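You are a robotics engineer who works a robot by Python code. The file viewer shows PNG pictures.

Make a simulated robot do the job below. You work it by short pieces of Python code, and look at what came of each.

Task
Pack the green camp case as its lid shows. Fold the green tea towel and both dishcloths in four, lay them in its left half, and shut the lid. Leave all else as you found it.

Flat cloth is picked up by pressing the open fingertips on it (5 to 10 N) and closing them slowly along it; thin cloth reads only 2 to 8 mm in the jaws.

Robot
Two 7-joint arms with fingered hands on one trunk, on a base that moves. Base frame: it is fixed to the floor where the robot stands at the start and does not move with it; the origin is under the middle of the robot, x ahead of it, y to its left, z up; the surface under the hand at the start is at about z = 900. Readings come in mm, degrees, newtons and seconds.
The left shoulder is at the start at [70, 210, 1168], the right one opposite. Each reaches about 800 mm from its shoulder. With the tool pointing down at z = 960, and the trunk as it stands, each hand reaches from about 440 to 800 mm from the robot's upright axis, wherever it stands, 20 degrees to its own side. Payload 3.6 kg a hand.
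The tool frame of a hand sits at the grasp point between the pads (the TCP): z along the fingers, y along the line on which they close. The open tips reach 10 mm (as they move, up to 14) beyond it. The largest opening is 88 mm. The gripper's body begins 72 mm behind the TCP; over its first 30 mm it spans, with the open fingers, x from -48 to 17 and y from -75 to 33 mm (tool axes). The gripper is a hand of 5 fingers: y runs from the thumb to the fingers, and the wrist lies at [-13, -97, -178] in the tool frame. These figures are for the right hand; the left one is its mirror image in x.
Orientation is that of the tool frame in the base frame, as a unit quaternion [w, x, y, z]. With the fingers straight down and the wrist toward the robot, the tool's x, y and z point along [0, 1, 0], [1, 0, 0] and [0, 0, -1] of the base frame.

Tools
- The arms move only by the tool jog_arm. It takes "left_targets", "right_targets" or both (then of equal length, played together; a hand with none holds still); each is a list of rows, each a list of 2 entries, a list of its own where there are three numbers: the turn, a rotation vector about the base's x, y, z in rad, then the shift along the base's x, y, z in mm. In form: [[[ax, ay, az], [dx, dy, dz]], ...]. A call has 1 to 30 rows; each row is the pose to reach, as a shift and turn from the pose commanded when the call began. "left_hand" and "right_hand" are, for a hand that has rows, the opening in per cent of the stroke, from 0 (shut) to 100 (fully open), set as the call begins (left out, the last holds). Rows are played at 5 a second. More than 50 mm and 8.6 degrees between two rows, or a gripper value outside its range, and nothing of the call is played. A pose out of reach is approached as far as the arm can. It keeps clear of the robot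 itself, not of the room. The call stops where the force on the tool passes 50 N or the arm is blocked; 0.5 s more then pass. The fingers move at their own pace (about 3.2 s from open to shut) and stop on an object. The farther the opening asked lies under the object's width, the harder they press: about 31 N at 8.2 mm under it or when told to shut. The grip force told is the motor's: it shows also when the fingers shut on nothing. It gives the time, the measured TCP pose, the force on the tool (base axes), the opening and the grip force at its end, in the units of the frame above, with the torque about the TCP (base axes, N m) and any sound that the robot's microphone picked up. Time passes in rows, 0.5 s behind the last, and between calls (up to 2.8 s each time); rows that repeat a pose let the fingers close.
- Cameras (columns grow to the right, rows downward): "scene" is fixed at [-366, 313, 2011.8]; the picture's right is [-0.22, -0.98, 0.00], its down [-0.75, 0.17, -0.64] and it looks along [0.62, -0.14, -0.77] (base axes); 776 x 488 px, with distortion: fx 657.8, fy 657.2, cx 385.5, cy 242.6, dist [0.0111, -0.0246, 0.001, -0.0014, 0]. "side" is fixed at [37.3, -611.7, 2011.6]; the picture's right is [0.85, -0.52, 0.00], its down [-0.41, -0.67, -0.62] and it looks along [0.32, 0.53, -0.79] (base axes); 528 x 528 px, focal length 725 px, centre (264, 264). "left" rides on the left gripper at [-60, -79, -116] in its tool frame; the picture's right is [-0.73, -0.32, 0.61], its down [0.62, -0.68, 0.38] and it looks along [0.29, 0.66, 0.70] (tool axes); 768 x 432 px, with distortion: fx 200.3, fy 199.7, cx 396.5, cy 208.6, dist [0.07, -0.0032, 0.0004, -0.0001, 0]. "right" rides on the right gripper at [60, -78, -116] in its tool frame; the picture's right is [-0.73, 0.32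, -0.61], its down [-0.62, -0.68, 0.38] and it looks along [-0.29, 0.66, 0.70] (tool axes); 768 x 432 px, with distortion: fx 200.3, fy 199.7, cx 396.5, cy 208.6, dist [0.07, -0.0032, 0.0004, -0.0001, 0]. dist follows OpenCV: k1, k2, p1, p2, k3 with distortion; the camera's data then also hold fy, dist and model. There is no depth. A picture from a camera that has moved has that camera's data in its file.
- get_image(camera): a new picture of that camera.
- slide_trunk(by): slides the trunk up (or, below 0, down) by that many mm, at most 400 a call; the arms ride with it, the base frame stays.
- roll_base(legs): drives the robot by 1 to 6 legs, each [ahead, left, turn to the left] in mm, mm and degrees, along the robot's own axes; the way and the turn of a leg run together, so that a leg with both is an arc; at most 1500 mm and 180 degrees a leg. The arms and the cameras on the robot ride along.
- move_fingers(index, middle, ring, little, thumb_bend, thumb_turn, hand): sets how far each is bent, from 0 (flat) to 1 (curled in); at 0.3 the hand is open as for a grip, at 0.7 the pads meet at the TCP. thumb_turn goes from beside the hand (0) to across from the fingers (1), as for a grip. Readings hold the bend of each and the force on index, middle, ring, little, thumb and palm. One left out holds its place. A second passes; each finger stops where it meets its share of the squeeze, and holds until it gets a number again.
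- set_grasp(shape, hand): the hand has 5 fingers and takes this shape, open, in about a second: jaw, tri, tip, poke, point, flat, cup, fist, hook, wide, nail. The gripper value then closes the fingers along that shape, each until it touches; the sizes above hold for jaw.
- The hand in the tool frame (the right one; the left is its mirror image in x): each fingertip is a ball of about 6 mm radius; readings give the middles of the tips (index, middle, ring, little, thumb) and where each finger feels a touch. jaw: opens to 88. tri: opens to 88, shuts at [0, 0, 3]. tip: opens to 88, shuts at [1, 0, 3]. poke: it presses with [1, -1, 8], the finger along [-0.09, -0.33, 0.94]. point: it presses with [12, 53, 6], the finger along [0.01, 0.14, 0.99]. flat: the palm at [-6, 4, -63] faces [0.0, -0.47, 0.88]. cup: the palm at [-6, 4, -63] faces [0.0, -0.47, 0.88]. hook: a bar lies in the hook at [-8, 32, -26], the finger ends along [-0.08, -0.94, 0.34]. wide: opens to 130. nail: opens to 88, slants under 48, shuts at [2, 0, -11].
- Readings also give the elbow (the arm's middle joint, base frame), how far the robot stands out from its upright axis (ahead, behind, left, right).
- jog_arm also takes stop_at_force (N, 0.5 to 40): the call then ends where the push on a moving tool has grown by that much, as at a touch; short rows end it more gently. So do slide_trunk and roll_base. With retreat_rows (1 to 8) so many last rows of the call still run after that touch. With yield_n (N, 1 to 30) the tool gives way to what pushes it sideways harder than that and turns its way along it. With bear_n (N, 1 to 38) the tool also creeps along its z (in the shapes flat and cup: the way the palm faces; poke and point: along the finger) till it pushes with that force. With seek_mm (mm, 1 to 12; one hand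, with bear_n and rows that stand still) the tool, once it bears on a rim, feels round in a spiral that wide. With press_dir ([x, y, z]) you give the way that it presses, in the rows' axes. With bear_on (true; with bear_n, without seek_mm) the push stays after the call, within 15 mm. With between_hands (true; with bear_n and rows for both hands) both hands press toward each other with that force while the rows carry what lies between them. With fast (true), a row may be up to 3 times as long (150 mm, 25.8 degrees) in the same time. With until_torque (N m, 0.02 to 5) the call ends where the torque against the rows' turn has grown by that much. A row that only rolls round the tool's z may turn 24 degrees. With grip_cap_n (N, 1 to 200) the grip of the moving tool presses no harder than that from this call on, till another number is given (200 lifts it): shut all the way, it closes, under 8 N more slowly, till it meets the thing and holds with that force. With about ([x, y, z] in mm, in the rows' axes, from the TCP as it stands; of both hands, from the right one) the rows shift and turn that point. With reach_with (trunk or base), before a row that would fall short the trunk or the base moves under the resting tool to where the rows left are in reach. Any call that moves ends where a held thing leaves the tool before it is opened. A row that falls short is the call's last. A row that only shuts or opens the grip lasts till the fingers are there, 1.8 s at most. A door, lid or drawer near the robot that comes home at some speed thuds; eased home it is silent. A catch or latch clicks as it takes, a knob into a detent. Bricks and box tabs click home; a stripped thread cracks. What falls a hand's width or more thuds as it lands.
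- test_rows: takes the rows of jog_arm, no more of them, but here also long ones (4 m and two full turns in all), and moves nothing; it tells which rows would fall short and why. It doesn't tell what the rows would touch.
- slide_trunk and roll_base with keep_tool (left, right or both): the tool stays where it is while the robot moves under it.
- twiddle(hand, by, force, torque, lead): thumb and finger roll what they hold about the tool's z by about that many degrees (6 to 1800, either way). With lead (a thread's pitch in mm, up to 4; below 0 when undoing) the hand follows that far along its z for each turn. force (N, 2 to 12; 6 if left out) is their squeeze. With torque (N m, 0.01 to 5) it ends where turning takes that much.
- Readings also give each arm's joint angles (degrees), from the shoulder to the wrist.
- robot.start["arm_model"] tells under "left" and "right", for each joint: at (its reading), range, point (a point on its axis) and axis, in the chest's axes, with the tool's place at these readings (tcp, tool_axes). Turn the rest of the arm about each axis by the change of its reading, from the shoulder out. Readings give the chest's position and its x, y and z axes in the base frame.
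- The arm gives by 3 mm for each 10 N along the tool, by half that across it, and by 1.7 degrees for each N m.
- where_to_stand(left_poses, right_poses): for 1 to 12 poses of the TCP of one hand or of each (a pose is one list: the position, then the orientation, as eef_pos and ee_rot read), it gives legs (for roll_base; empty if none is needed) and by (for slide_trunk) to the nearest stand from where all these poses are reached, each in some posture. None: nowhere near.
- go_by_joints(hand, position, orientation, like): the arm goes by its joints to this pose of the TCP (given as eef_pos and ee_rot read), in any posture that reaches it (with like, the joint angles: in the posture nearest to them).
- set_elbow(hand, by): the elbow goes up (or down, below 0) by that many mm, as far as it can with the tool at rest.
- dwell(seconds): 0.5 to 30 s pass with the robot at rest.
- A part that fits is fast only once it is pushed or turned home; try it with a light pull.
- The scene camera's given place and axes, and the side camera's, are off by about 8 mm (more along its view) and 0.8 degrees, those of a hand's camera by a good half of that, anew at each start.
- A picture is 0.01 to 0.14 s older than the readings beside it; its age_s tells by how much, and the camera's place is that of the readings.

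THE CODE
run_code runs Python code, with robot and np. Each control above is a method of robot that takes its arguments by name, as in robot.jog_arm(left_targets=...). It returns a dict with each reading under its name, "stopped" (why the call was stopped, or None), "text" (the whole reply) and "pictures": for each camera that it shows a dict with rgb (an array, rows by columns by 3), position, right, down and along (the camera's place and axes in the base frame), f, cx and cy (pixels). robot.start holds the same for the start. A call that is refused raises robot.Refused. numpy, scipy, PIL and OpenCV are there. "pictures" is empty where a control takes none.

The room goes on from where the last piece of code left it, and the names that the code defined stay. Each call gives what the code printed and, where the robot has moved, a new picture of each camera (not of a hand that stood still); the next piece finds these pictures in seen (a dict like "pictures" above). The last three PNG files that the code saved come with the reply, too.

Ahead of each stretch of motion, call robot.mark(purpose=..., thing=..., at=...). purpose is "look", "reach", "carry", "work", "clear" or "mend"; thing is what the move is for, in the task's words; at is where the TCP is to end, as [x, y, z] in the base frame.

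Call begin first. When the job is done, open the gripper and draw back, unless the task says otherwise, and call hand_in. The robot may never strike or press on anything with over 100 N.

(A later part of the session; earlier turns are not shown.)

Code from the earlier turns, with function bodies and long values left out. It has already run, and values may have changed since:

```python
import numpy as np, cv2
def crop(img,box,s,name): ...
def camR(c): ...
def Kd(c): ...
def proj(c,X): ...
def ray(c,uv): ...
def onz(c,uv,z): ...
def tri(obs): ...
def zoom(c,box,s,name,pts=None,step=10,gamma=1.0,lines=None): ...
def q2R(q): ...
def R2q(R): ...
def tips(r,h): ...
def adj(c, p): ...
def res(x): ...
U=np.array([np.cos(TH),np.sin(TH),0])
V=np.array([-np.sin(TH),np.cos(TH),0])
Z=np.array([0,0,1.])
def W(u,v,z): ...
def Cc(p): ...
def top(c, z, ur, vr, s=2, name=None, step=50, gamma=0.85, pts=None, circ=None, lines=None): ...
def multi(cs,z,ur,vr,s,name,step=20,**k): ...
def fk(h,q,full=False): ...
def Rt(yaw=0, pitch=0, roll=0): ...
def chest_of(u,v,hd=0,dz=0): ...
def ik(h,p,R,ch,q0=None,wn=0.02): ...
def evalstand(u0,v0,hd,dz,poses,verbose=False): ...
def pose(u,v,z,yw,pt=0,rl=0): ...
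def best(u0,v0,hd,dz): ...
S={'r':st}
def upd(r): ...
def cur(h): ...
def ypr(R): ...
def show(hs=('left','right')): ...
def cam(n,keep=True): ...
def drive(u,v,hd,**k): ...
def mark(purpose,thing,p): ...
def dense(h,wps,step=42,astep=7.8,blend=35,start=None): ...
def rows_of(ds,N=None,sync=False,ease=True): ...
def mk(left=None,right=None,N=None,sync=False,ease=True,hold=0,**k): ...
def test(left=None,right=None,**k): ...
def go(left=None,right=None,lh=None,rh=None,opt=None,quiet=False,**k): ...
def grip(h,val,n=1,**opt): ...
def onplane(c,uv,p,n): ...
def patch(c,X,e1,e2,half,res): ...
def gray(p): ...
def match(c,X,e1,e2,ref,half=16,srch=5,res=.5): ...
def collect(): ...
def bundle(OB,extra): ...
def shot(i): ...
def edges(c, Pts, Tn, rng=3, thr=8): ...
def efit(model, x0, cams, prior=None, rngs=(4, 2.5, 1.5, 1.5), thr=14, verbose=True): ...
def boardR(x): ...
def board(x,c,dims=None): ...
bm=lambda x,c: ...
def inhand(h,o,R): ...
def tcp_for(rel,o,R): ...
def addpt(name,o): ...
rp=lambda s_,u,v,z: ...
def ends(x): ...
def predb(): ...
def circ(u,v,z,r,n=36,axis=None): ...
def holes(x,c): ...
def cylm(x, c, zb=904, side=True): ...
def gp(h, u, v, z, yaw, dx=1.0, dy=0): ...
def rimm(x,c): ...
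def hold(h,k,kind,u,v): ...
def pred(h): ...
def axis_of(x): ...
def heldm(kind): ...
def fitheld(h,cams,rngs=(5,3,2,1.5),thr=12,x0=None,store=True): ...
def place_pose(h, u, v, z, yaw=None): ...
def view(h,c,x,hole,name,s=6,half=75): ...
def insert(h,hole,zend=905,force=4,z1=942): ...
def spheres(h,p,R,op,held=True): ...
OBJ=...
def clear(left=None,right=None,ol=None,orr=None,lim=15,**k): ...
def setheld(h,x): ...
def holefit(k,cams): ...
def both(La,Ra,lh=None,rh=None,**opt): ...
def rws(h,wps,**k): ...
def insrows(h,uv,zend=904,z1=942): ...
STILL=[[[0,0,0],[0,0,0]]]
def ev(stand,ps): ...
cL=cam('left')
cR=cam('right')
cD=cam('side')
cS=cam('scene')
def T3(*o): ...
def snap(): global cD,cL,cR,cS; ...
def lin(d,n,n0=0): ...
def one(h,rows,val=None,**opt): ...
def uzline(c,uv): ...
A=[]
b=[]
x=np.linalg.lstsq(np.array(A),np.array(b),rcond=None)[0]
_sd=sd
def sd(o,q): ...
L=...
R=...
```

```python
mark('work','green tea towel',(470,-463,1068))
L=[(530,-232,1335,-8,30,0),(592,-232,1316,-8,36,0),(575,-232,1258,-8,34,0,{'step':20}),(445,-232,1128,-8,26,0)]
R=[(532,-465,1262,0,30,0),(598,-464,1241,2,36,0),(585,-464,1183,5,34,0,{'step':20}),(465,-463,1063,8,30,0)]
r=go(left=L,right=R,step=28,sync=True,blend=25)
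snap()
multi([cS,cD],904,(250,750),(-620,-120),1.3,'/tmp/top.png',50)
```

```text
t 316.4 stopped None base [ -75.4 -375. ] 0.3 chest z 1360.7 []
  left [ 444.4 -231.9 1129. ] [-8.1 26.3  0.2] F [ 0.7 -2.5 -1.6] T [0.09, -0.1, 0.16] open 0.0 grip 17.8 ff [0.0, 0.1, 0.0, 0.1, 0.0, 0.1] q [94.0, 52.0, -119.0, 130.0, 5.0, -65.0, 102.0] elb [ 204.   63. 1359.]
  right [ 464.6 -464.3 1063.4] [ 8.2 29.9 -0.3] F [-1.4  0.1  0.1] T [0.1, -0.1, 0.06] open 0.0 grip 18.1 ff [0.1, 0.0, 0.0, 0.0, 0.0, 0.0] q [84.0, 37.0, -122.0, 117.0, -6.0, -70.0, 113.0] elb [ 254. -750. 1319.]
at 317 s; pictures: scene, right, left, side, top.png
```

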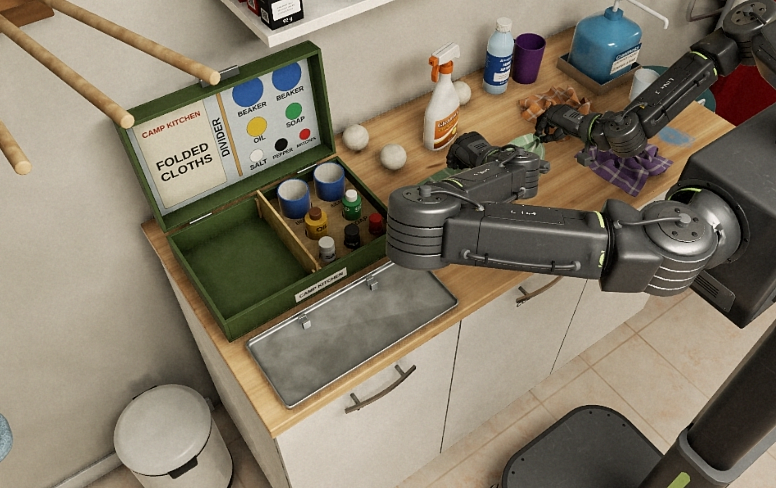

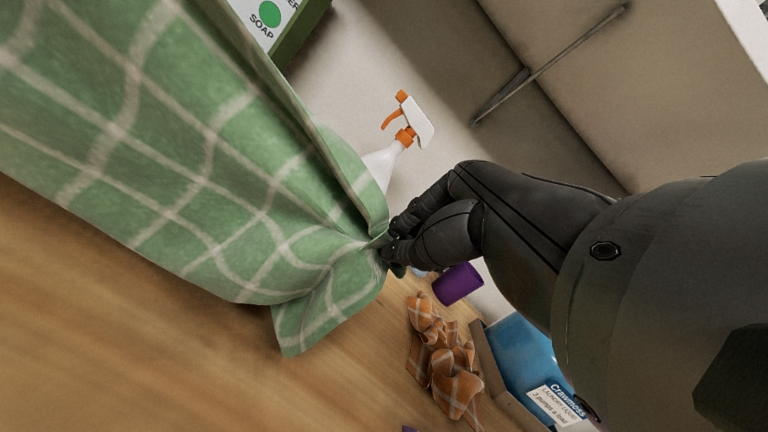

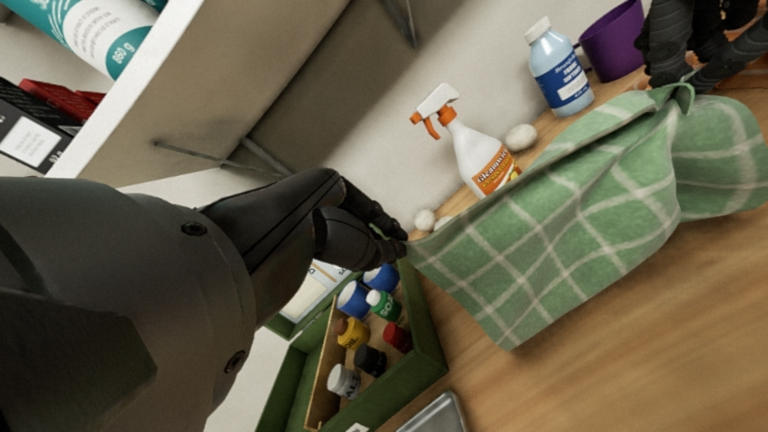

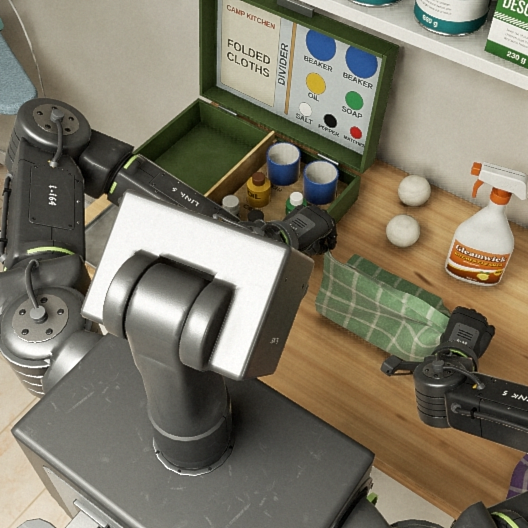

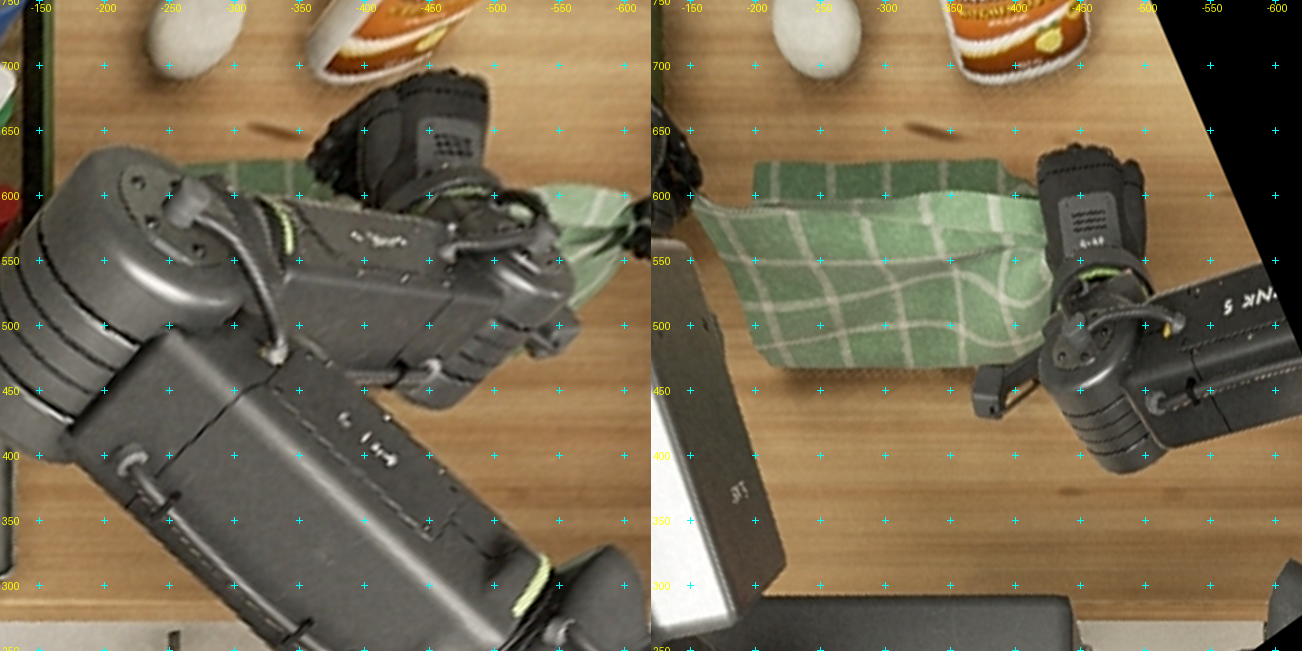

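```python
zoom(cD,(380,260,480,360),9,'/tmp/a.png',step=10)
zoom(cR,(200,180,420,380),5,'/tmp/b.png',step=20)
zoom(cL,(560,40,768,260),5,'/tmp/c.png',step=20)
```

```text
at 317 s; pictures: a.png, b.png, c.png
```

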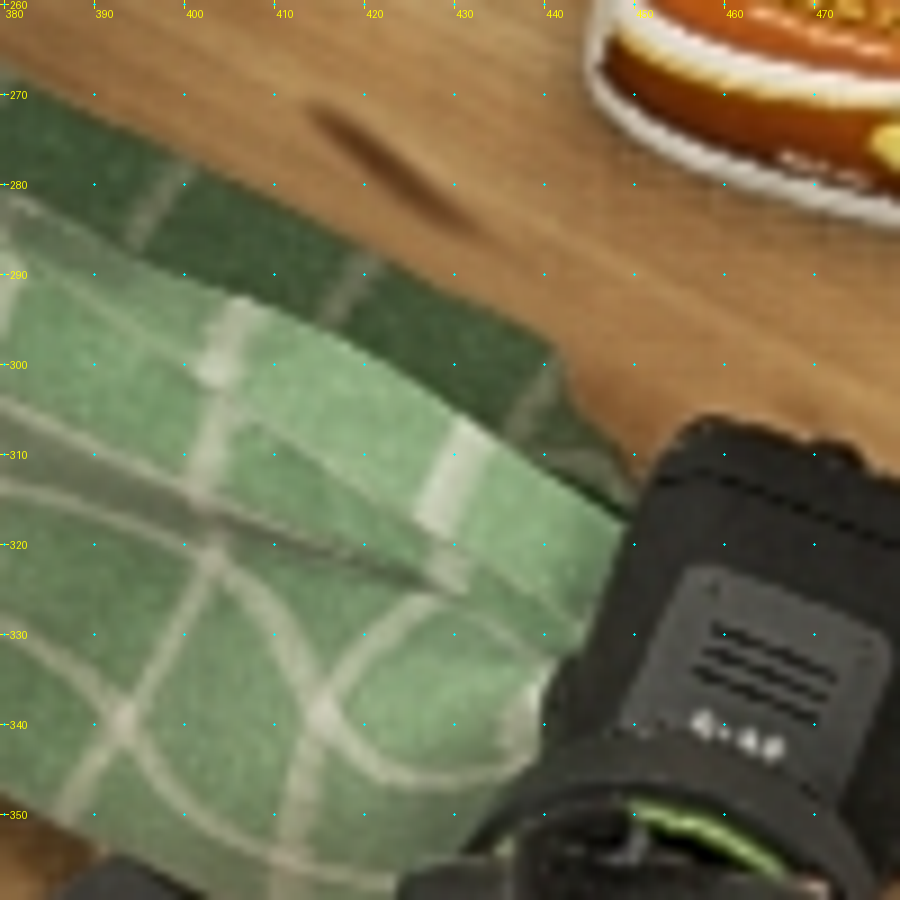

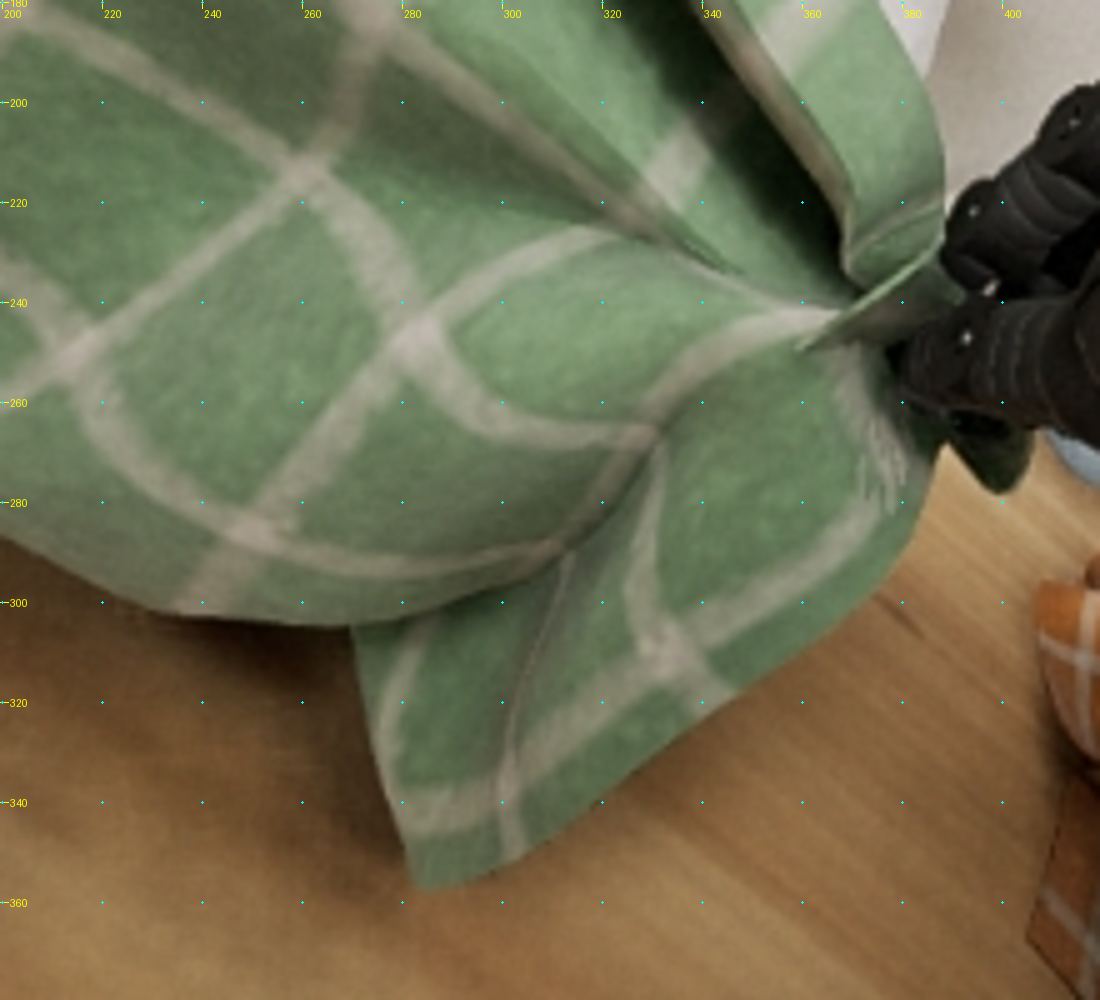

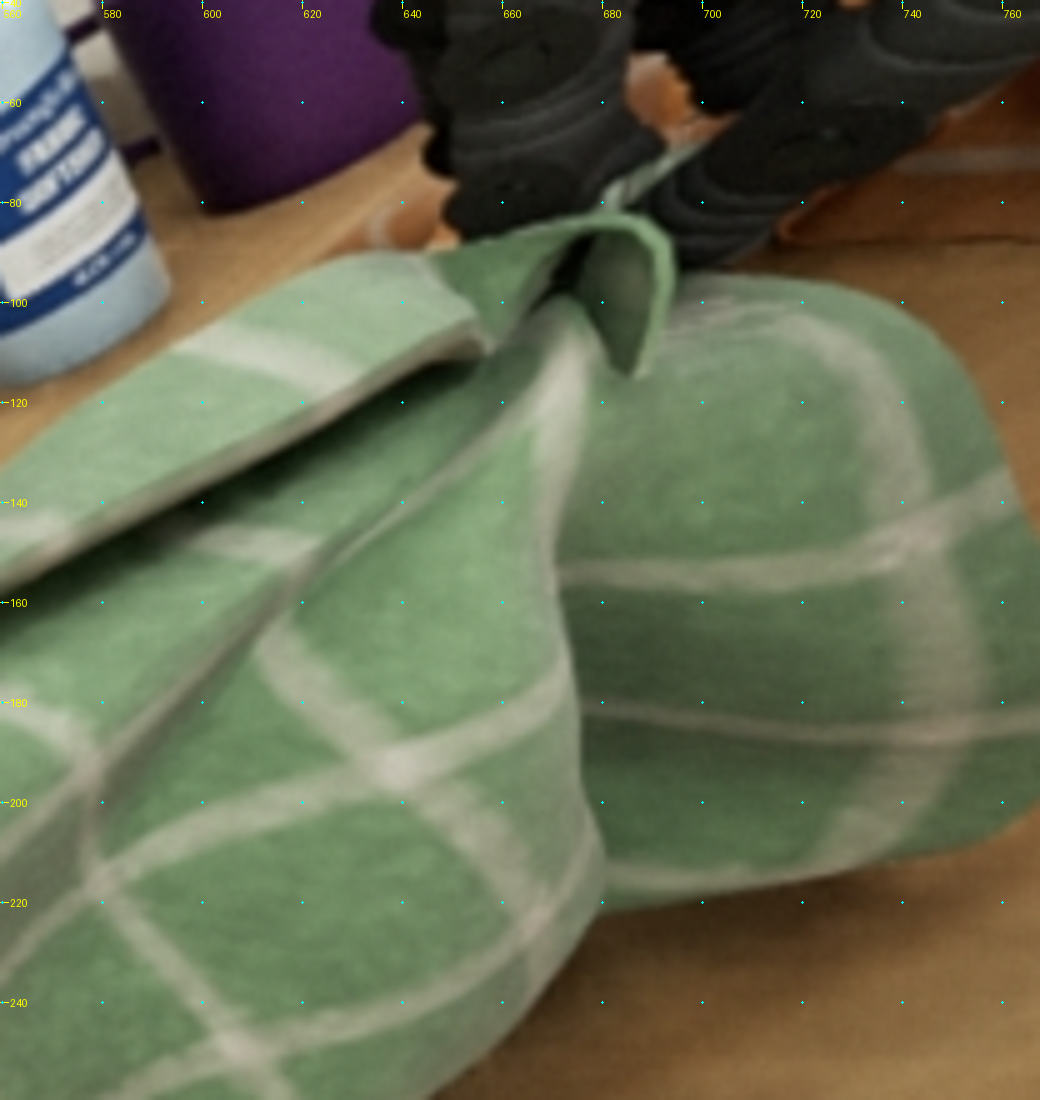

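```python
mark('work','green tea towel',(318,-462,938))
L=[(355,-232,1047,-8,20,0),(240,-232,934,-10,8,0)]
R=[(385,-463,995,10,28,0),(318,-462,938,10,26,0)]
clear(L,R,step=28,sync=True,blend=25)
r=go(left=L,right=R,step=28,sync=True,blend=25)
snap()
multi([cS,cD],904,(200,700),(-620,-120),1.3,'/tmp/top.png',50)
```

```text
12 rows; hands apart 117 {}
every row is in reach
t 319.5 stopped None base [ -75.4 -375. ] 0.3 chest z 1359.9 []
  left [ 239.5 -232.4  933.4] [-9.7  7.8  0. ] F [ 1.2 -3.   0.2] T [0.05, -0.02, 0.1] open 0.0 grip 18.6 ff [0.0, 0.0, 0.0, 0.1, 0.1, 0.1] q [50.0, 53.0, -117.0, 133.0, -19.0, -75.0, 102.0] elb [ 143.   66. 1218.]
  right [ 318.2 -461.9  938.1] [10.3 25.8 -0. ] F [-1.8  2.7 -0.1] T [0.02, -0.07, -0.05] open 0.0 grip 17.8 ff [0.0, 0.0, 0.0, 0.0, 0.0, 0.0] q [33.0, 44.0, -96.0, 119.0, -36.0, -71.0, 98.0] elb [ 127. -777. 1157.]
at 319 s; pictures: scene, right, left, side, top.png
```

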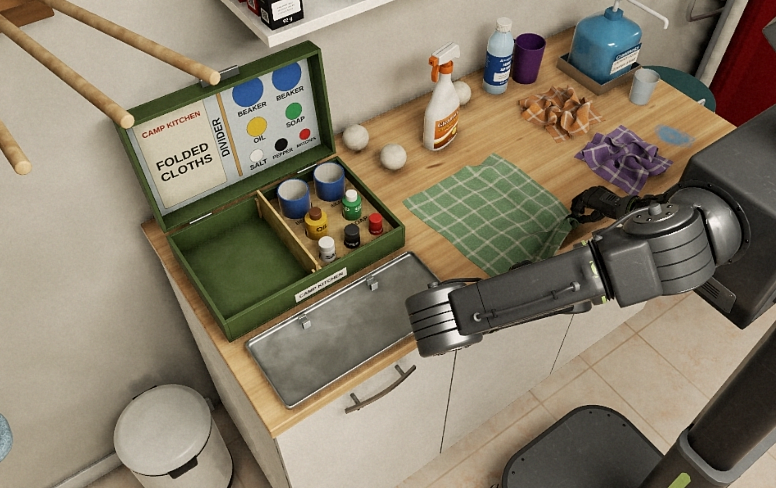

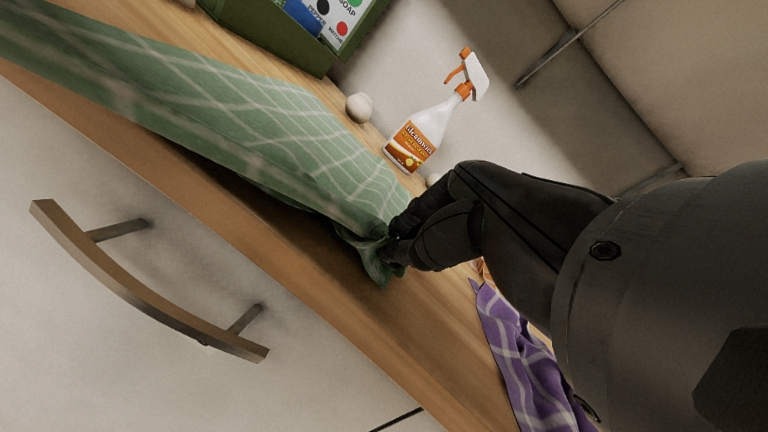

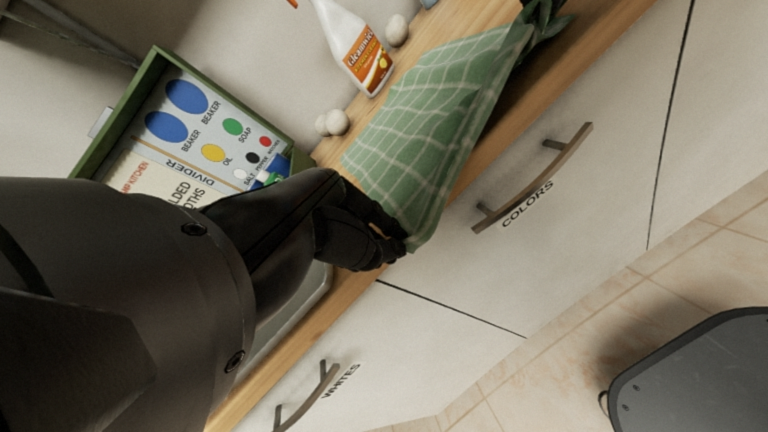

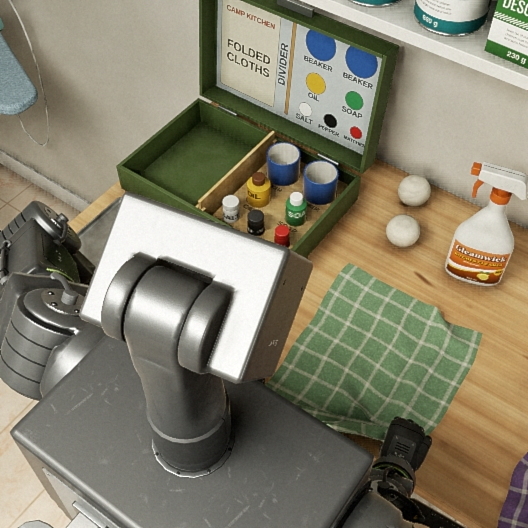

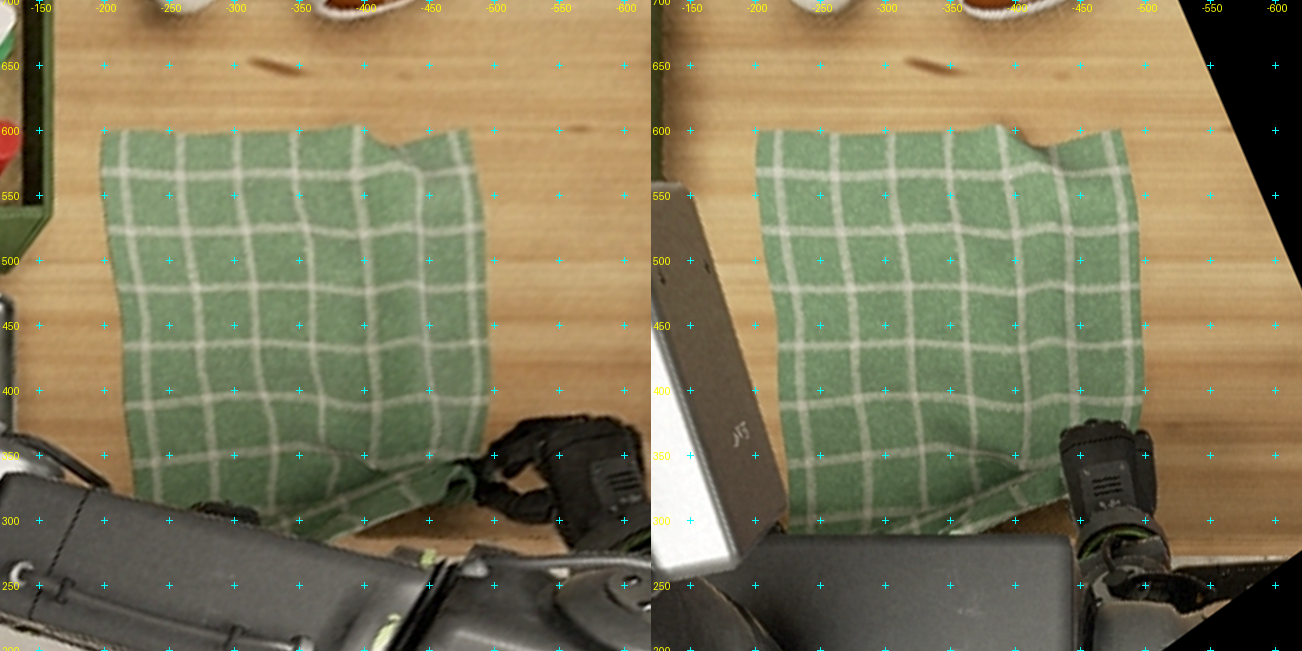

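```python
zoom(cS,(490,170,620,280),8,'/tmp/a.png',step=10)
zoom(cR,(140,100,440,320),4,'/tmp/b.png',step=20,gamma=0.7)
zoom(cL,(380,0,620,270),4,'/tmp/c.png',step=20,gamma=0.7)
```

```text
at 319 s; pictures: a.png, b.png, c.png
```

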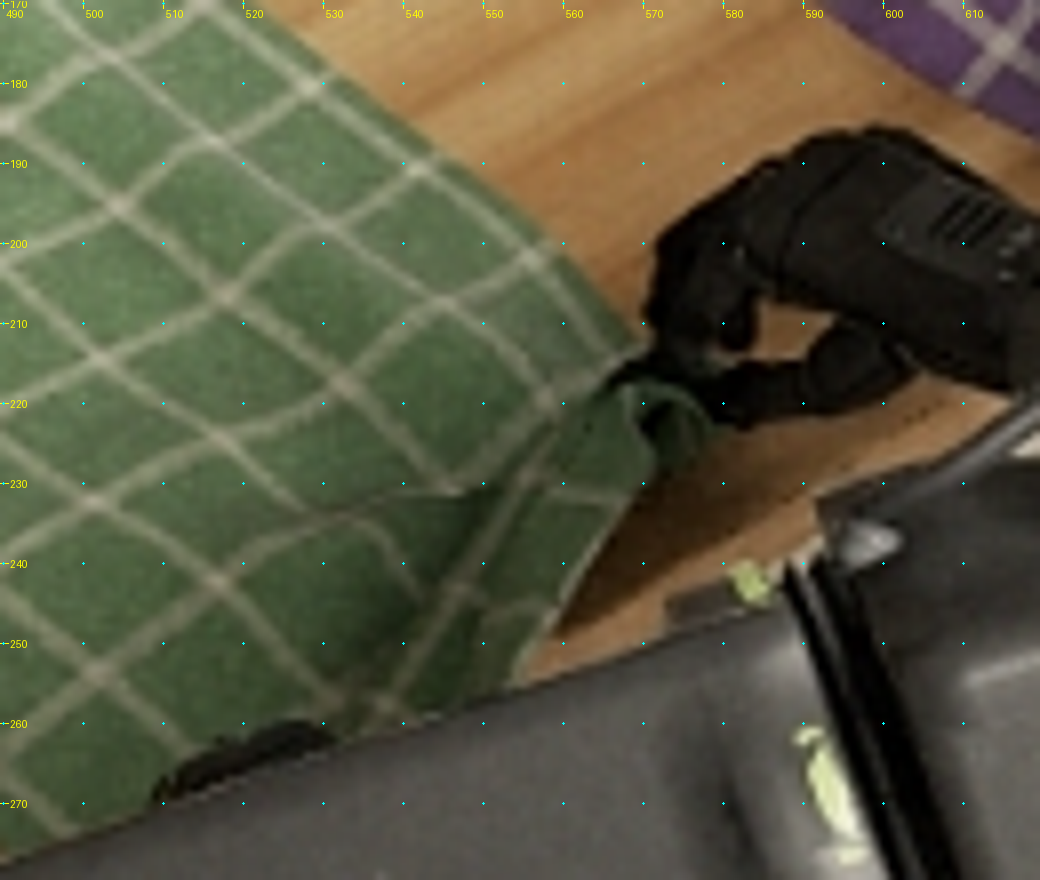

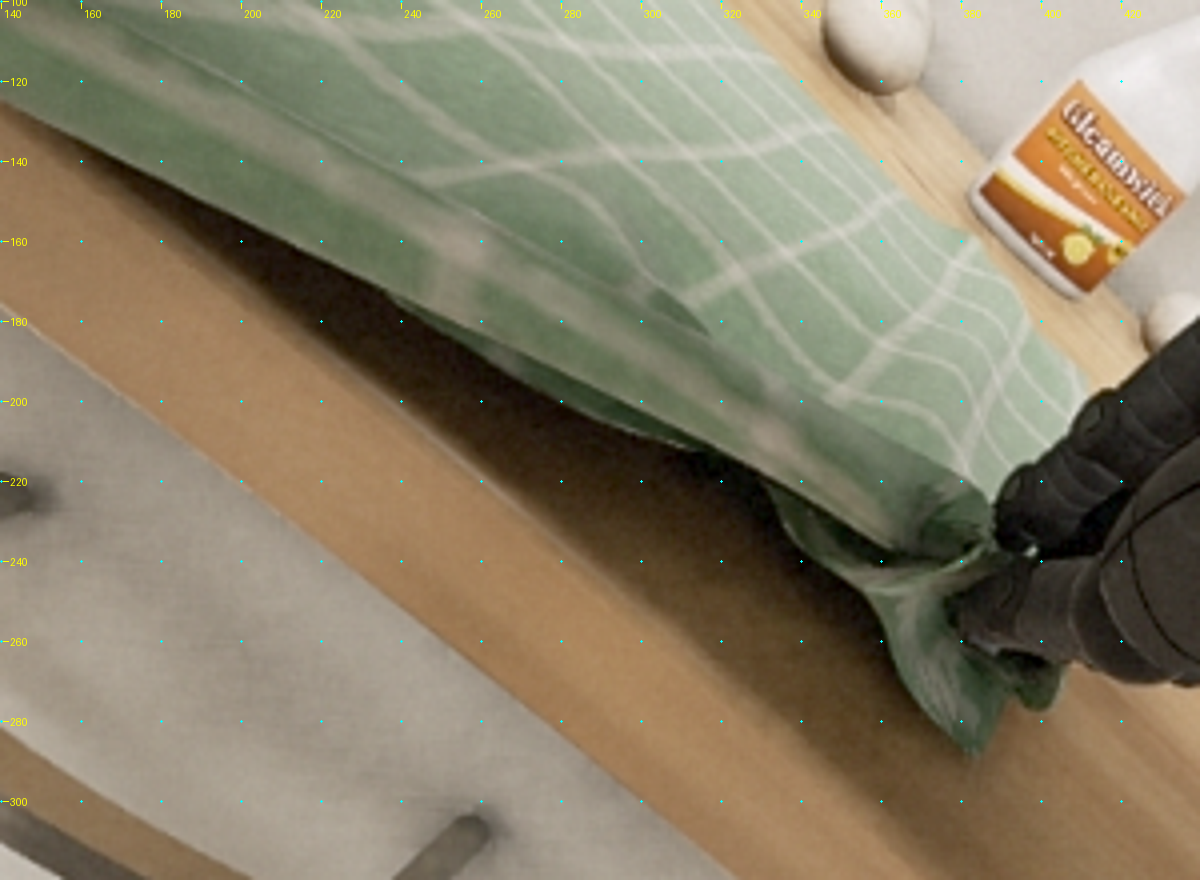

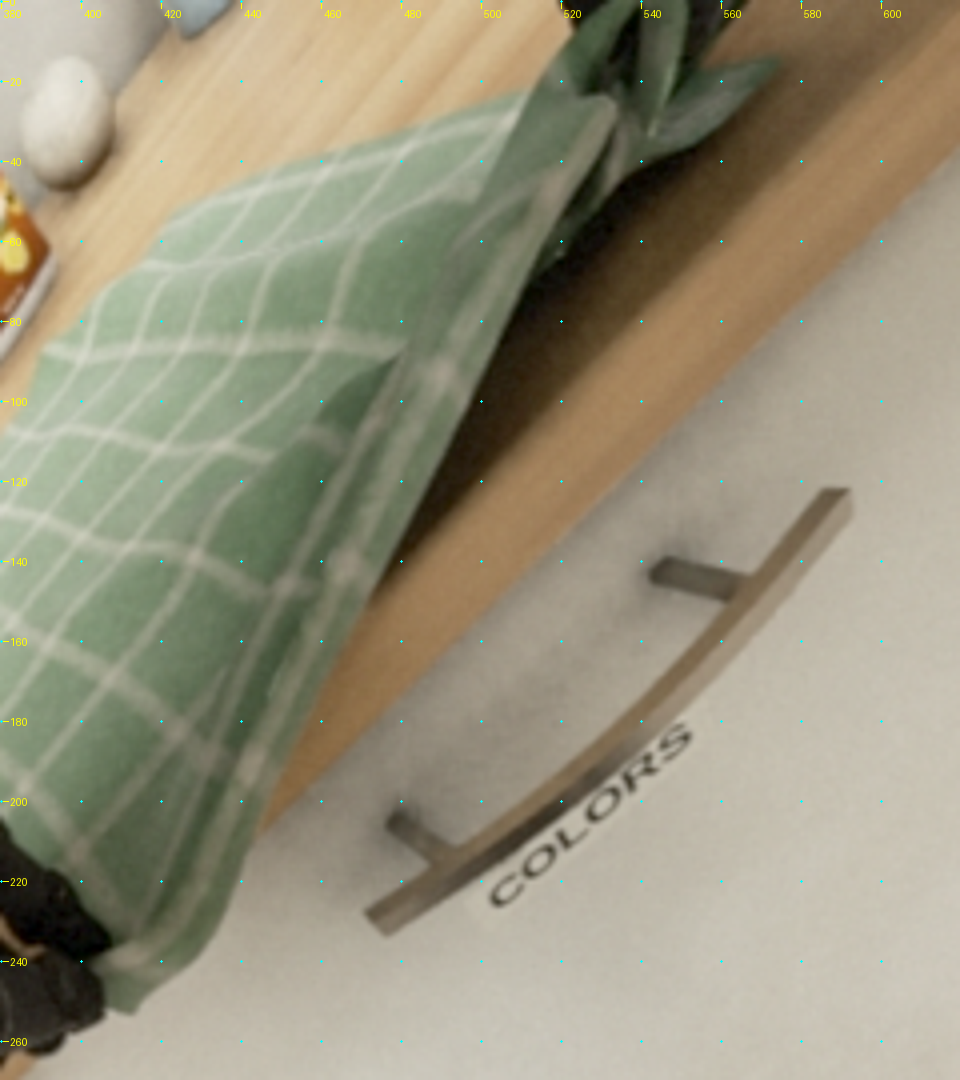

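```python
for st in [(-75,-375,0,190),(-75,-375,0,160),(-75,-375,0,130),(-75,-375,0,100)]:
    ev(st,[('left','far',583,-215,911,0,0.8,0),('right','far',583,-466,911,0,0.8,0),('left','far-15',583,-215,911,-15,0.8,0),('right','far15',583,-466,911,15,0.8,0),
           ('left','hi',450,-215,1330,-5,25,0),('right','hi',450,-475,1330,5,25,0),('left','lo',315,-215,930,-8,10,0),('right','lo',315,-480,930,8,10,0)])
```

```text
(-75, -375, 0, 190) l.far:38 r.far:34 l.far-15:44 r.far15:36 l.hi:13 r.hi:12 l.lo:20 r.lo:16
(-75, -375, 0, 160) l.far:33 r.far:31 l.far-15:41 r.far15:38 l.hi:13 r.hi:12 l.lo:15 r.lo:12
(-75, -375, 0, 130) l.far:30 r.far:27 l.far-15:37 r.far15:34 l.hi:13 r.hi:12 l.lo:10 r.lo:6
(-75, -375, 0, 100) l.far:28 r.far:25 l.far-15:34 r.far15:31 l.hi:13 r.hi:12 l.lo:6 r.lo:0
at 319 s; pictures: none, as the robot has not moved
```

```python
mark('clear','green tea towel',(320,-464,975))
r=both(STILL*4+lin((0,0,30),3),STILL*4+lin((0,0,30),3),lh=43,rh=43)
mark('reach','green tea towel',(583,-466,945))
L=[(270,-230,1010,-8,8,0),(480,-220,1010,-4,4,0),(583,-215,945,0,0.8,0)]
R=[(340,-464,1015,8,20,0),(500,-466,1010,4,8,0),(583,-466,945,0,0.8,0)]
clear(L,R,sync=True)
snap()
multi([cS,cD],904,(200,700),(-620,-120),1.3,'/tmp/top.png',50)
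```

```text
t 322.8 stopped None base [ -75.4 -375. ] 0.3 chest z 1360.1 []
  left [ 240.2 -232.   963.5] [-9.9  7.7 -0. ] F [-0.3 -0.9 -1. ] T [0.06, -0.12, 0.05] open 37.1 grip 0.0 ff [0.0, 0.0, 0.0, 0.0, 0.0, 0.0] q [53.0, 56.0, -116.0, 138.0, -16.0, -77.0, 100.0] elb [ 142.   74. 1231.]
  right [ 317.5 -462.7  967.9] [10.3 25.7  0. ] F [-1.3  0.1 -0.3] T [0.02, -0.13, -0.08] open 37.8 grip 0.1 ff [0.0, 0.0, 0.0, 0.0, 0.0, 0.0] q [30.0, 46.0, -90.0, 125.0, -34.0, -72.0, 91.0] elb [ 114. -785. 1157.]
11 rows; hands apart 87 {}
every row is in reach
at 323 s; pictures: scene, right, left, side, top.png
```

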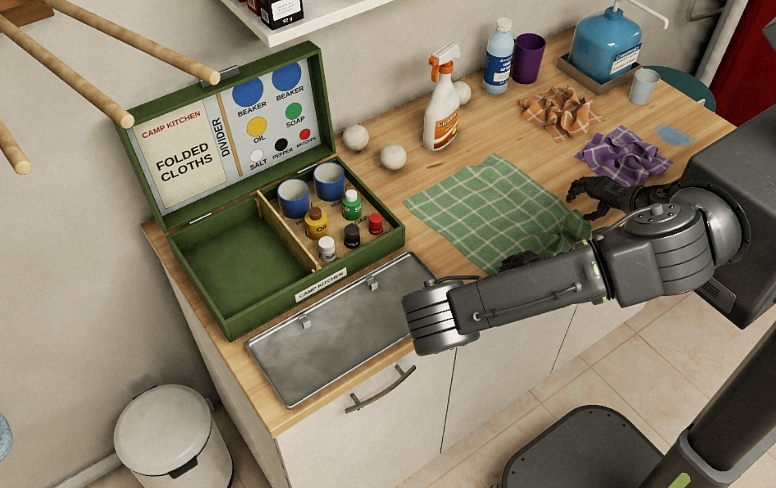

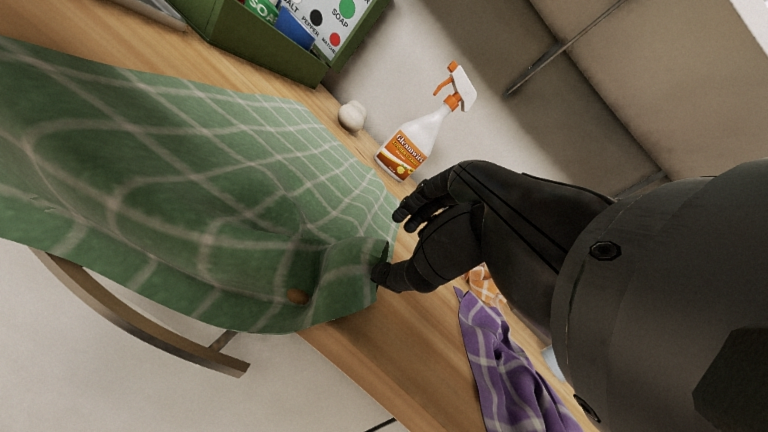

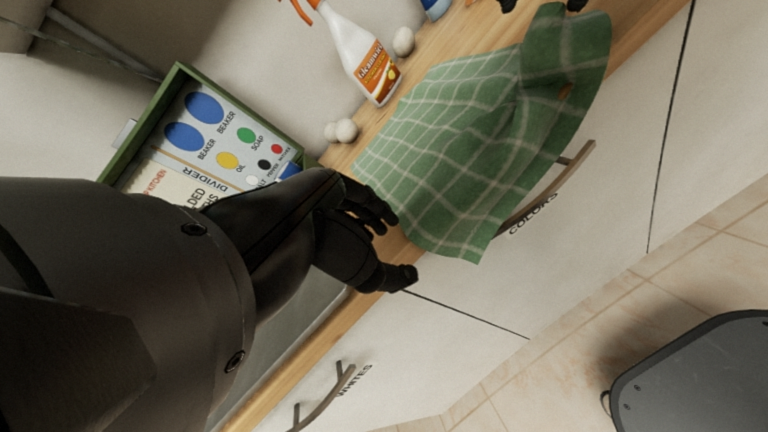

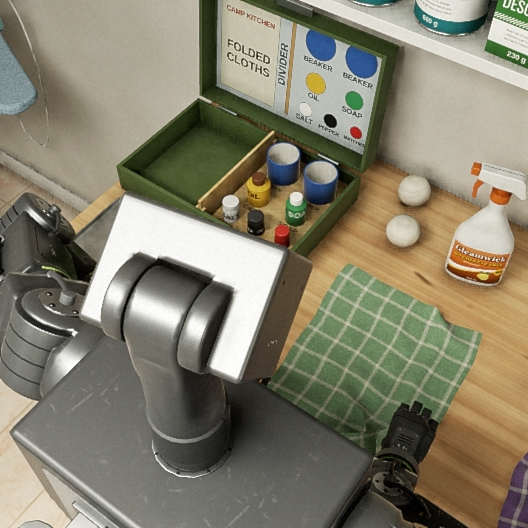

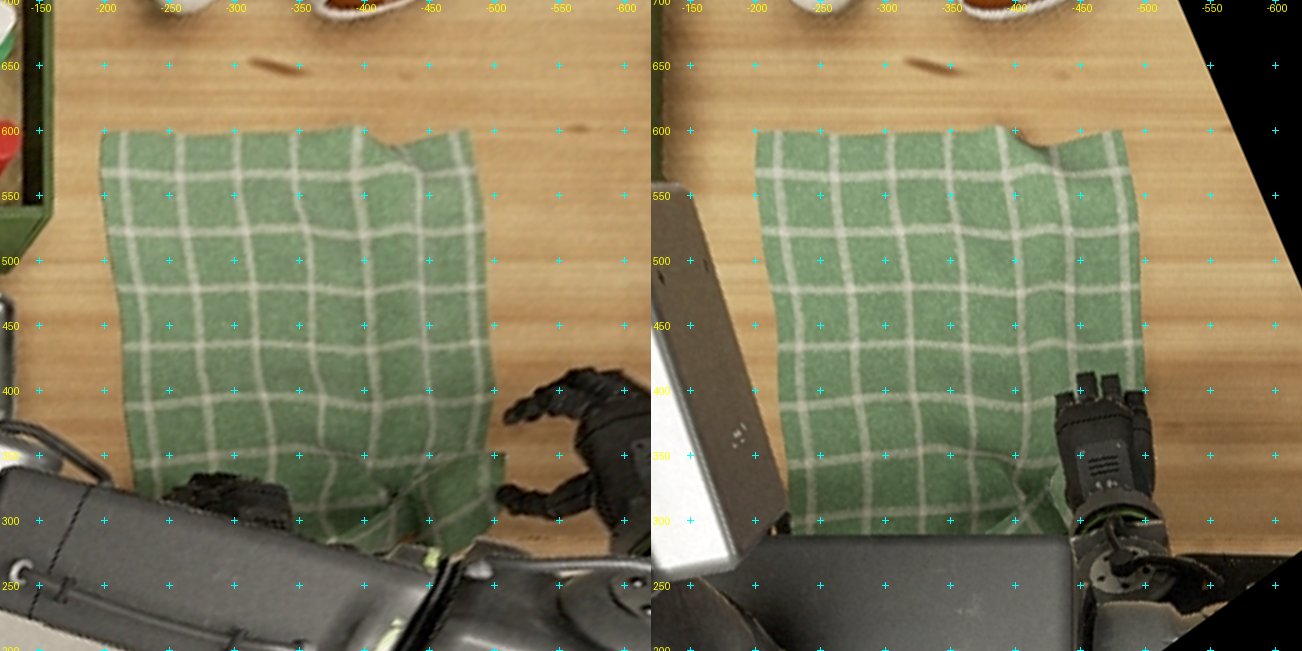

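```python
L=[(275,-230,1010,-8,8,0),(480,-220,1010,-4,4,0),(584,-214,935,0,0.8,0)]
R=[(335,-464,1015,8,20,0),(500,-466,1010,4,8,0),(584,-468,935,0,0.8,0)]
r=go(left=L,right=R,sync=True)
snap()
for h,c in (('left',cL),('right',cR)):
    print(h,np.round(tips(S['r'],h),1))
multi([cL],903.5,(500,660),(-300,-140),4,'/tmp/a.png',20)
multi([cR],903.5,(500,660),(-540,-380),4,'/tmp/b.png',20)
```

```text
t 326.1 stopped None base [ -75.4 -375. ] 0.3 chest z 1360.0 []
  left [ 584.9 -214.2  934.7] [-0.2  0.8 -0.3] F [-0.1 -0.1  0.6] T [-0.01, 0.03, 0.02] open 37.1 grip 0.0 ff [0.0, 0.0, 0.0, 0.1, 0.0, 0.0] q [70.0, 25.0, -104.0, 60.0, 45.0, -37.0, 66.0] elb [ 266.  -62. 1254.]
  right [ 585. -467.  935.] [-0.2  1.   0.1] F [ 0.2 -0.2 -0.5] T [0.04, 0.01, 0.02] open 37.8 grip 0.0 ff [0.1, 0.1, 0.0, 0.0, 0.0, 0.0] q [55.0, 16.0, -73.0, 57.0, 27.0, -50.0, 54.0] elb [ 250. -640. 1193.]
left [[646.6  32.1 930.9]
 [641.8  45.7 932. ]
 [636.4  58.  934.8]
 [633.   70.5 944.5]
 [598.7  17.  932.1]]
right [[ 741.  -192.6  930.9]
 [ 745.8 -204.5  932.5]
 [ 750.8 -217.7  935.9]
 [ 758.  -229.3  945.4]
 [ 695.2 -216.3  931.3]]
at 326 s; pictures: scene, right, left, side, a.png, b.png
```

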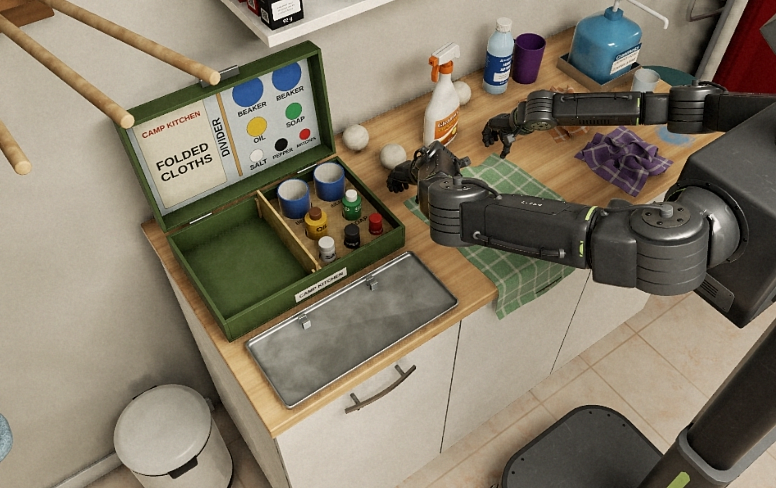

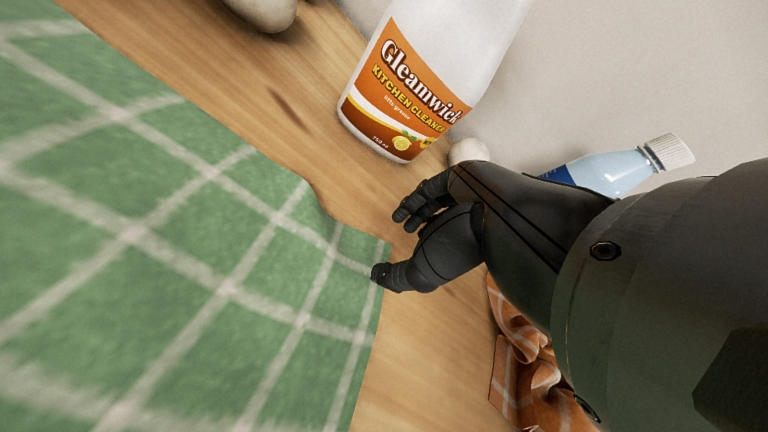

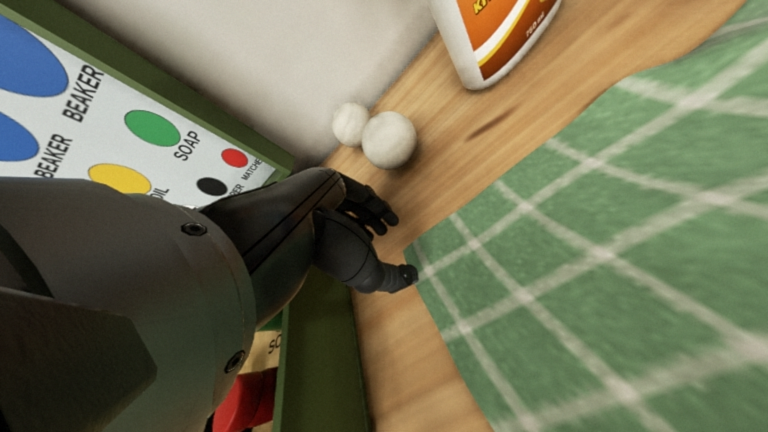

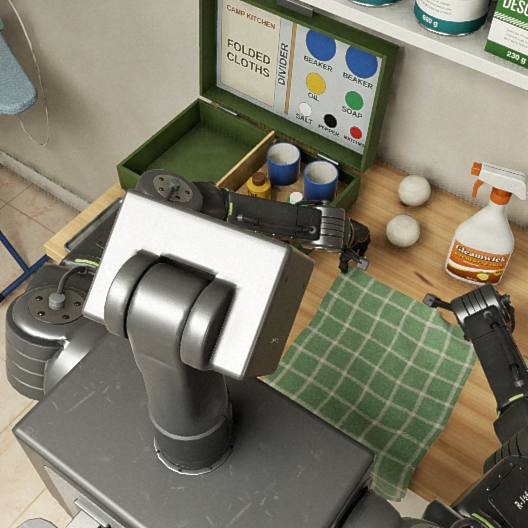

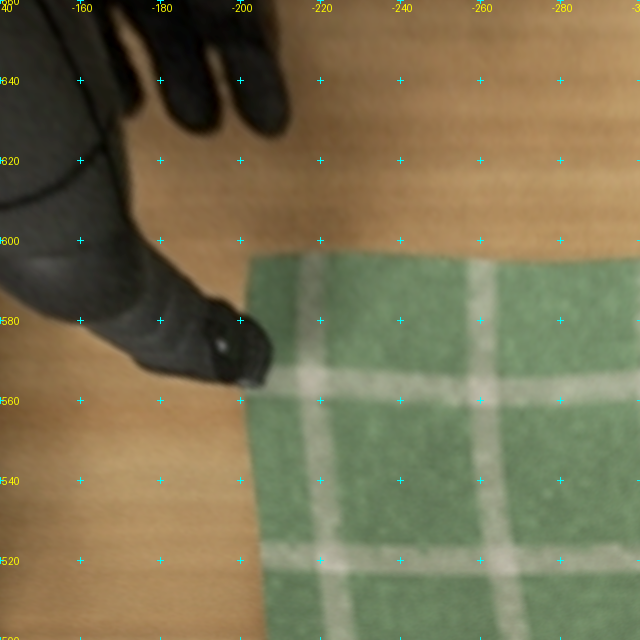

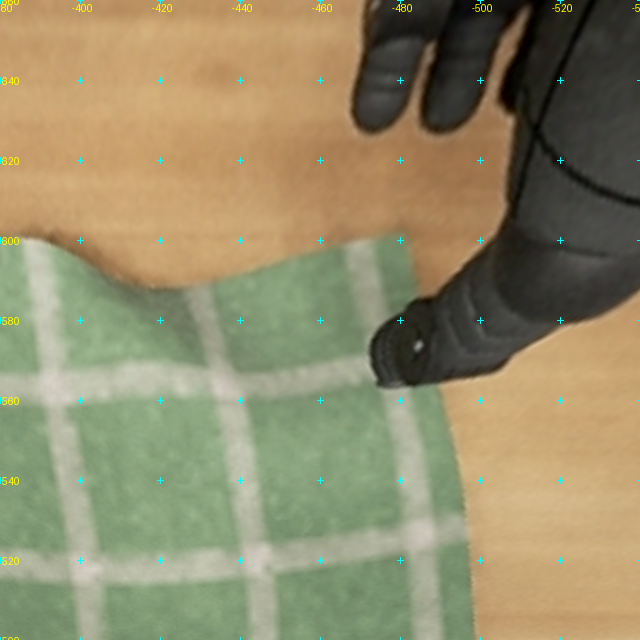

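```python
r=go(left=[(580,-219,915,0,0.8,0)],right=[(583,-468,915,0,0.8,0)],step=12)
mark('work','green tea towel',(582,-468,911))
r=both(STILL*5,STILL*5,bear_n=9)
r=both(STILL*8,STILL*8,lh=0,rh=0,bear_n=9,grip_cap_n=7)
r=both(lin((-8,0,30),3),lin((-8,0,30),3),lh=0,rh=0,grip_cap_n=18)
snap()
zoom(cL,(300,130,560,330),4,'/tmp/a.png',step=20)
zoom(cR,(230,130,490,330),4,'/tmp/b.png',step=20)
```

```text
t 327.9 stopped None base [ -75.4 -375. ] 0.3 chest z 1360.0 []
  left [ 579.  -219.2  915.2] [-0.2  1.   0.1] F [-0.2 -0.5  0.5] T [0.05, 0.01, 0.04] open 37.1 grip 0.1 ff [0.0, 0.0, 0.0, 0.0, 0.0, 0.0] q [68.0, 23.0, -104.0, 59.0, 41.0, -37.0, 68.0] elb [ 264.  -69. 1242.]
  right [ 583.2 -469.1  914.4] [ 0.2  0.8 -0.3] F [ 0.5  0.2 -0.1] T [-0.02, 0.07, 0.01] open 37.8 grip 0.0 ff [0.0, 0.1, 0.0, 0.0, 0.1, 0.1] q [54.0, 14.0, -73.0, 53.0, 27.0, -47.0, 54.0] elb [ 247. -632. 1187.]
t 329.5 stopped None base [ -75.4 -375. ] 0.3 chest z 1360.1 []
  left [ 578.5 -219.4  911.2] [-0.   0.8  0. ] F [ 0.6 -0.7  9.3] T [0.07, 0.24, 0.05] open 37.1 grip 0.0 ff [0.0, 0.0, 0.1, 0.1, 0.0, 0.0] q [67.0, 22.0, -104.0, 56.0, 42.0, -36.0, 67.0] elb [ 264.  -74. 1238.]
  right [ 583.  -468.3  910.6] [ 0.2  0.5 -0.2] F [ 0.3 -0.1  9.2] T [-0.01, 0.35, 0.01] open 38.6 grip 0.1 ff [0.0, 0.0, 0.1, 0.0, 0.1, 0.0] q [54.0, 13.0, -73.0, 50.0, 27.0, -46.0, 52.0] elb [ 249. -625. 1187.]
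t 333.0 stopped None base [ -75.4 -375. ] 0.3 chest z 1360.0 []
  left [ 579.2 -219.1  912.2] [-0.2  1.2  0. ] F [ 1.3 -0.3  9. ] T [-0.04, -0.06, 0.03] open 0.0 grip 6.6 ff [0.1, 0.1, 0.0, 0.1, 0.1, 0.0] q [67.0, 22.0, -104.0, 57.0, 42.0, -36.0, 68.0] elb [ 264.  -74. 1238.]
  right [ 583.2 -467.9  910.6] [ 0.2  0.7 -0.2] F [-1.5 -0.2  7.7] T [0.05, 0.13, 0.04] open 0.8 grip 6.6 ff [0.0, 0.0, 0.0, 0.0, 0.0, 0.0] q [54.0, 13.0, -73.0, 50.0, 27.0, -46.0, 53.0] elb [ 248. -625. 1186.]
t 334.2 stopped None base [ -75.4 -375. ] 0.3 chest z 1359.9 []
  left [ 571.5 -218.5  937.4] [-0.2  1.   0.1] F [-0.3 -0.8  0.3] T [0.07, -0.02, 0.03] open 0.0 grip 17.8 ff [0.0, 0.0, 0.1, 0.0, 0.0, 0.0] q [69.0, 27.0, -102.0, 66.0, 40.0, -41.0, 70.0] elb [ 261.  -50. 1253.]
  right [ 575.4 -469.2  936.5] [ 0.2  0.8 -0.3] F [0.4 0.  0.4] T [0.02, 0.11, 0.01] open 0.0 grip 18.0 ff [0.0, 0.0, 0.1, 0.0, 0.0, 0.0] q [54.0, 17.0, -72.0, 61.0, 26.0, -53.0, 55.0] elb [ 245. -650. 1190.]
at 334 s; pictures: scene, right, left, side, a.png, b.png
```

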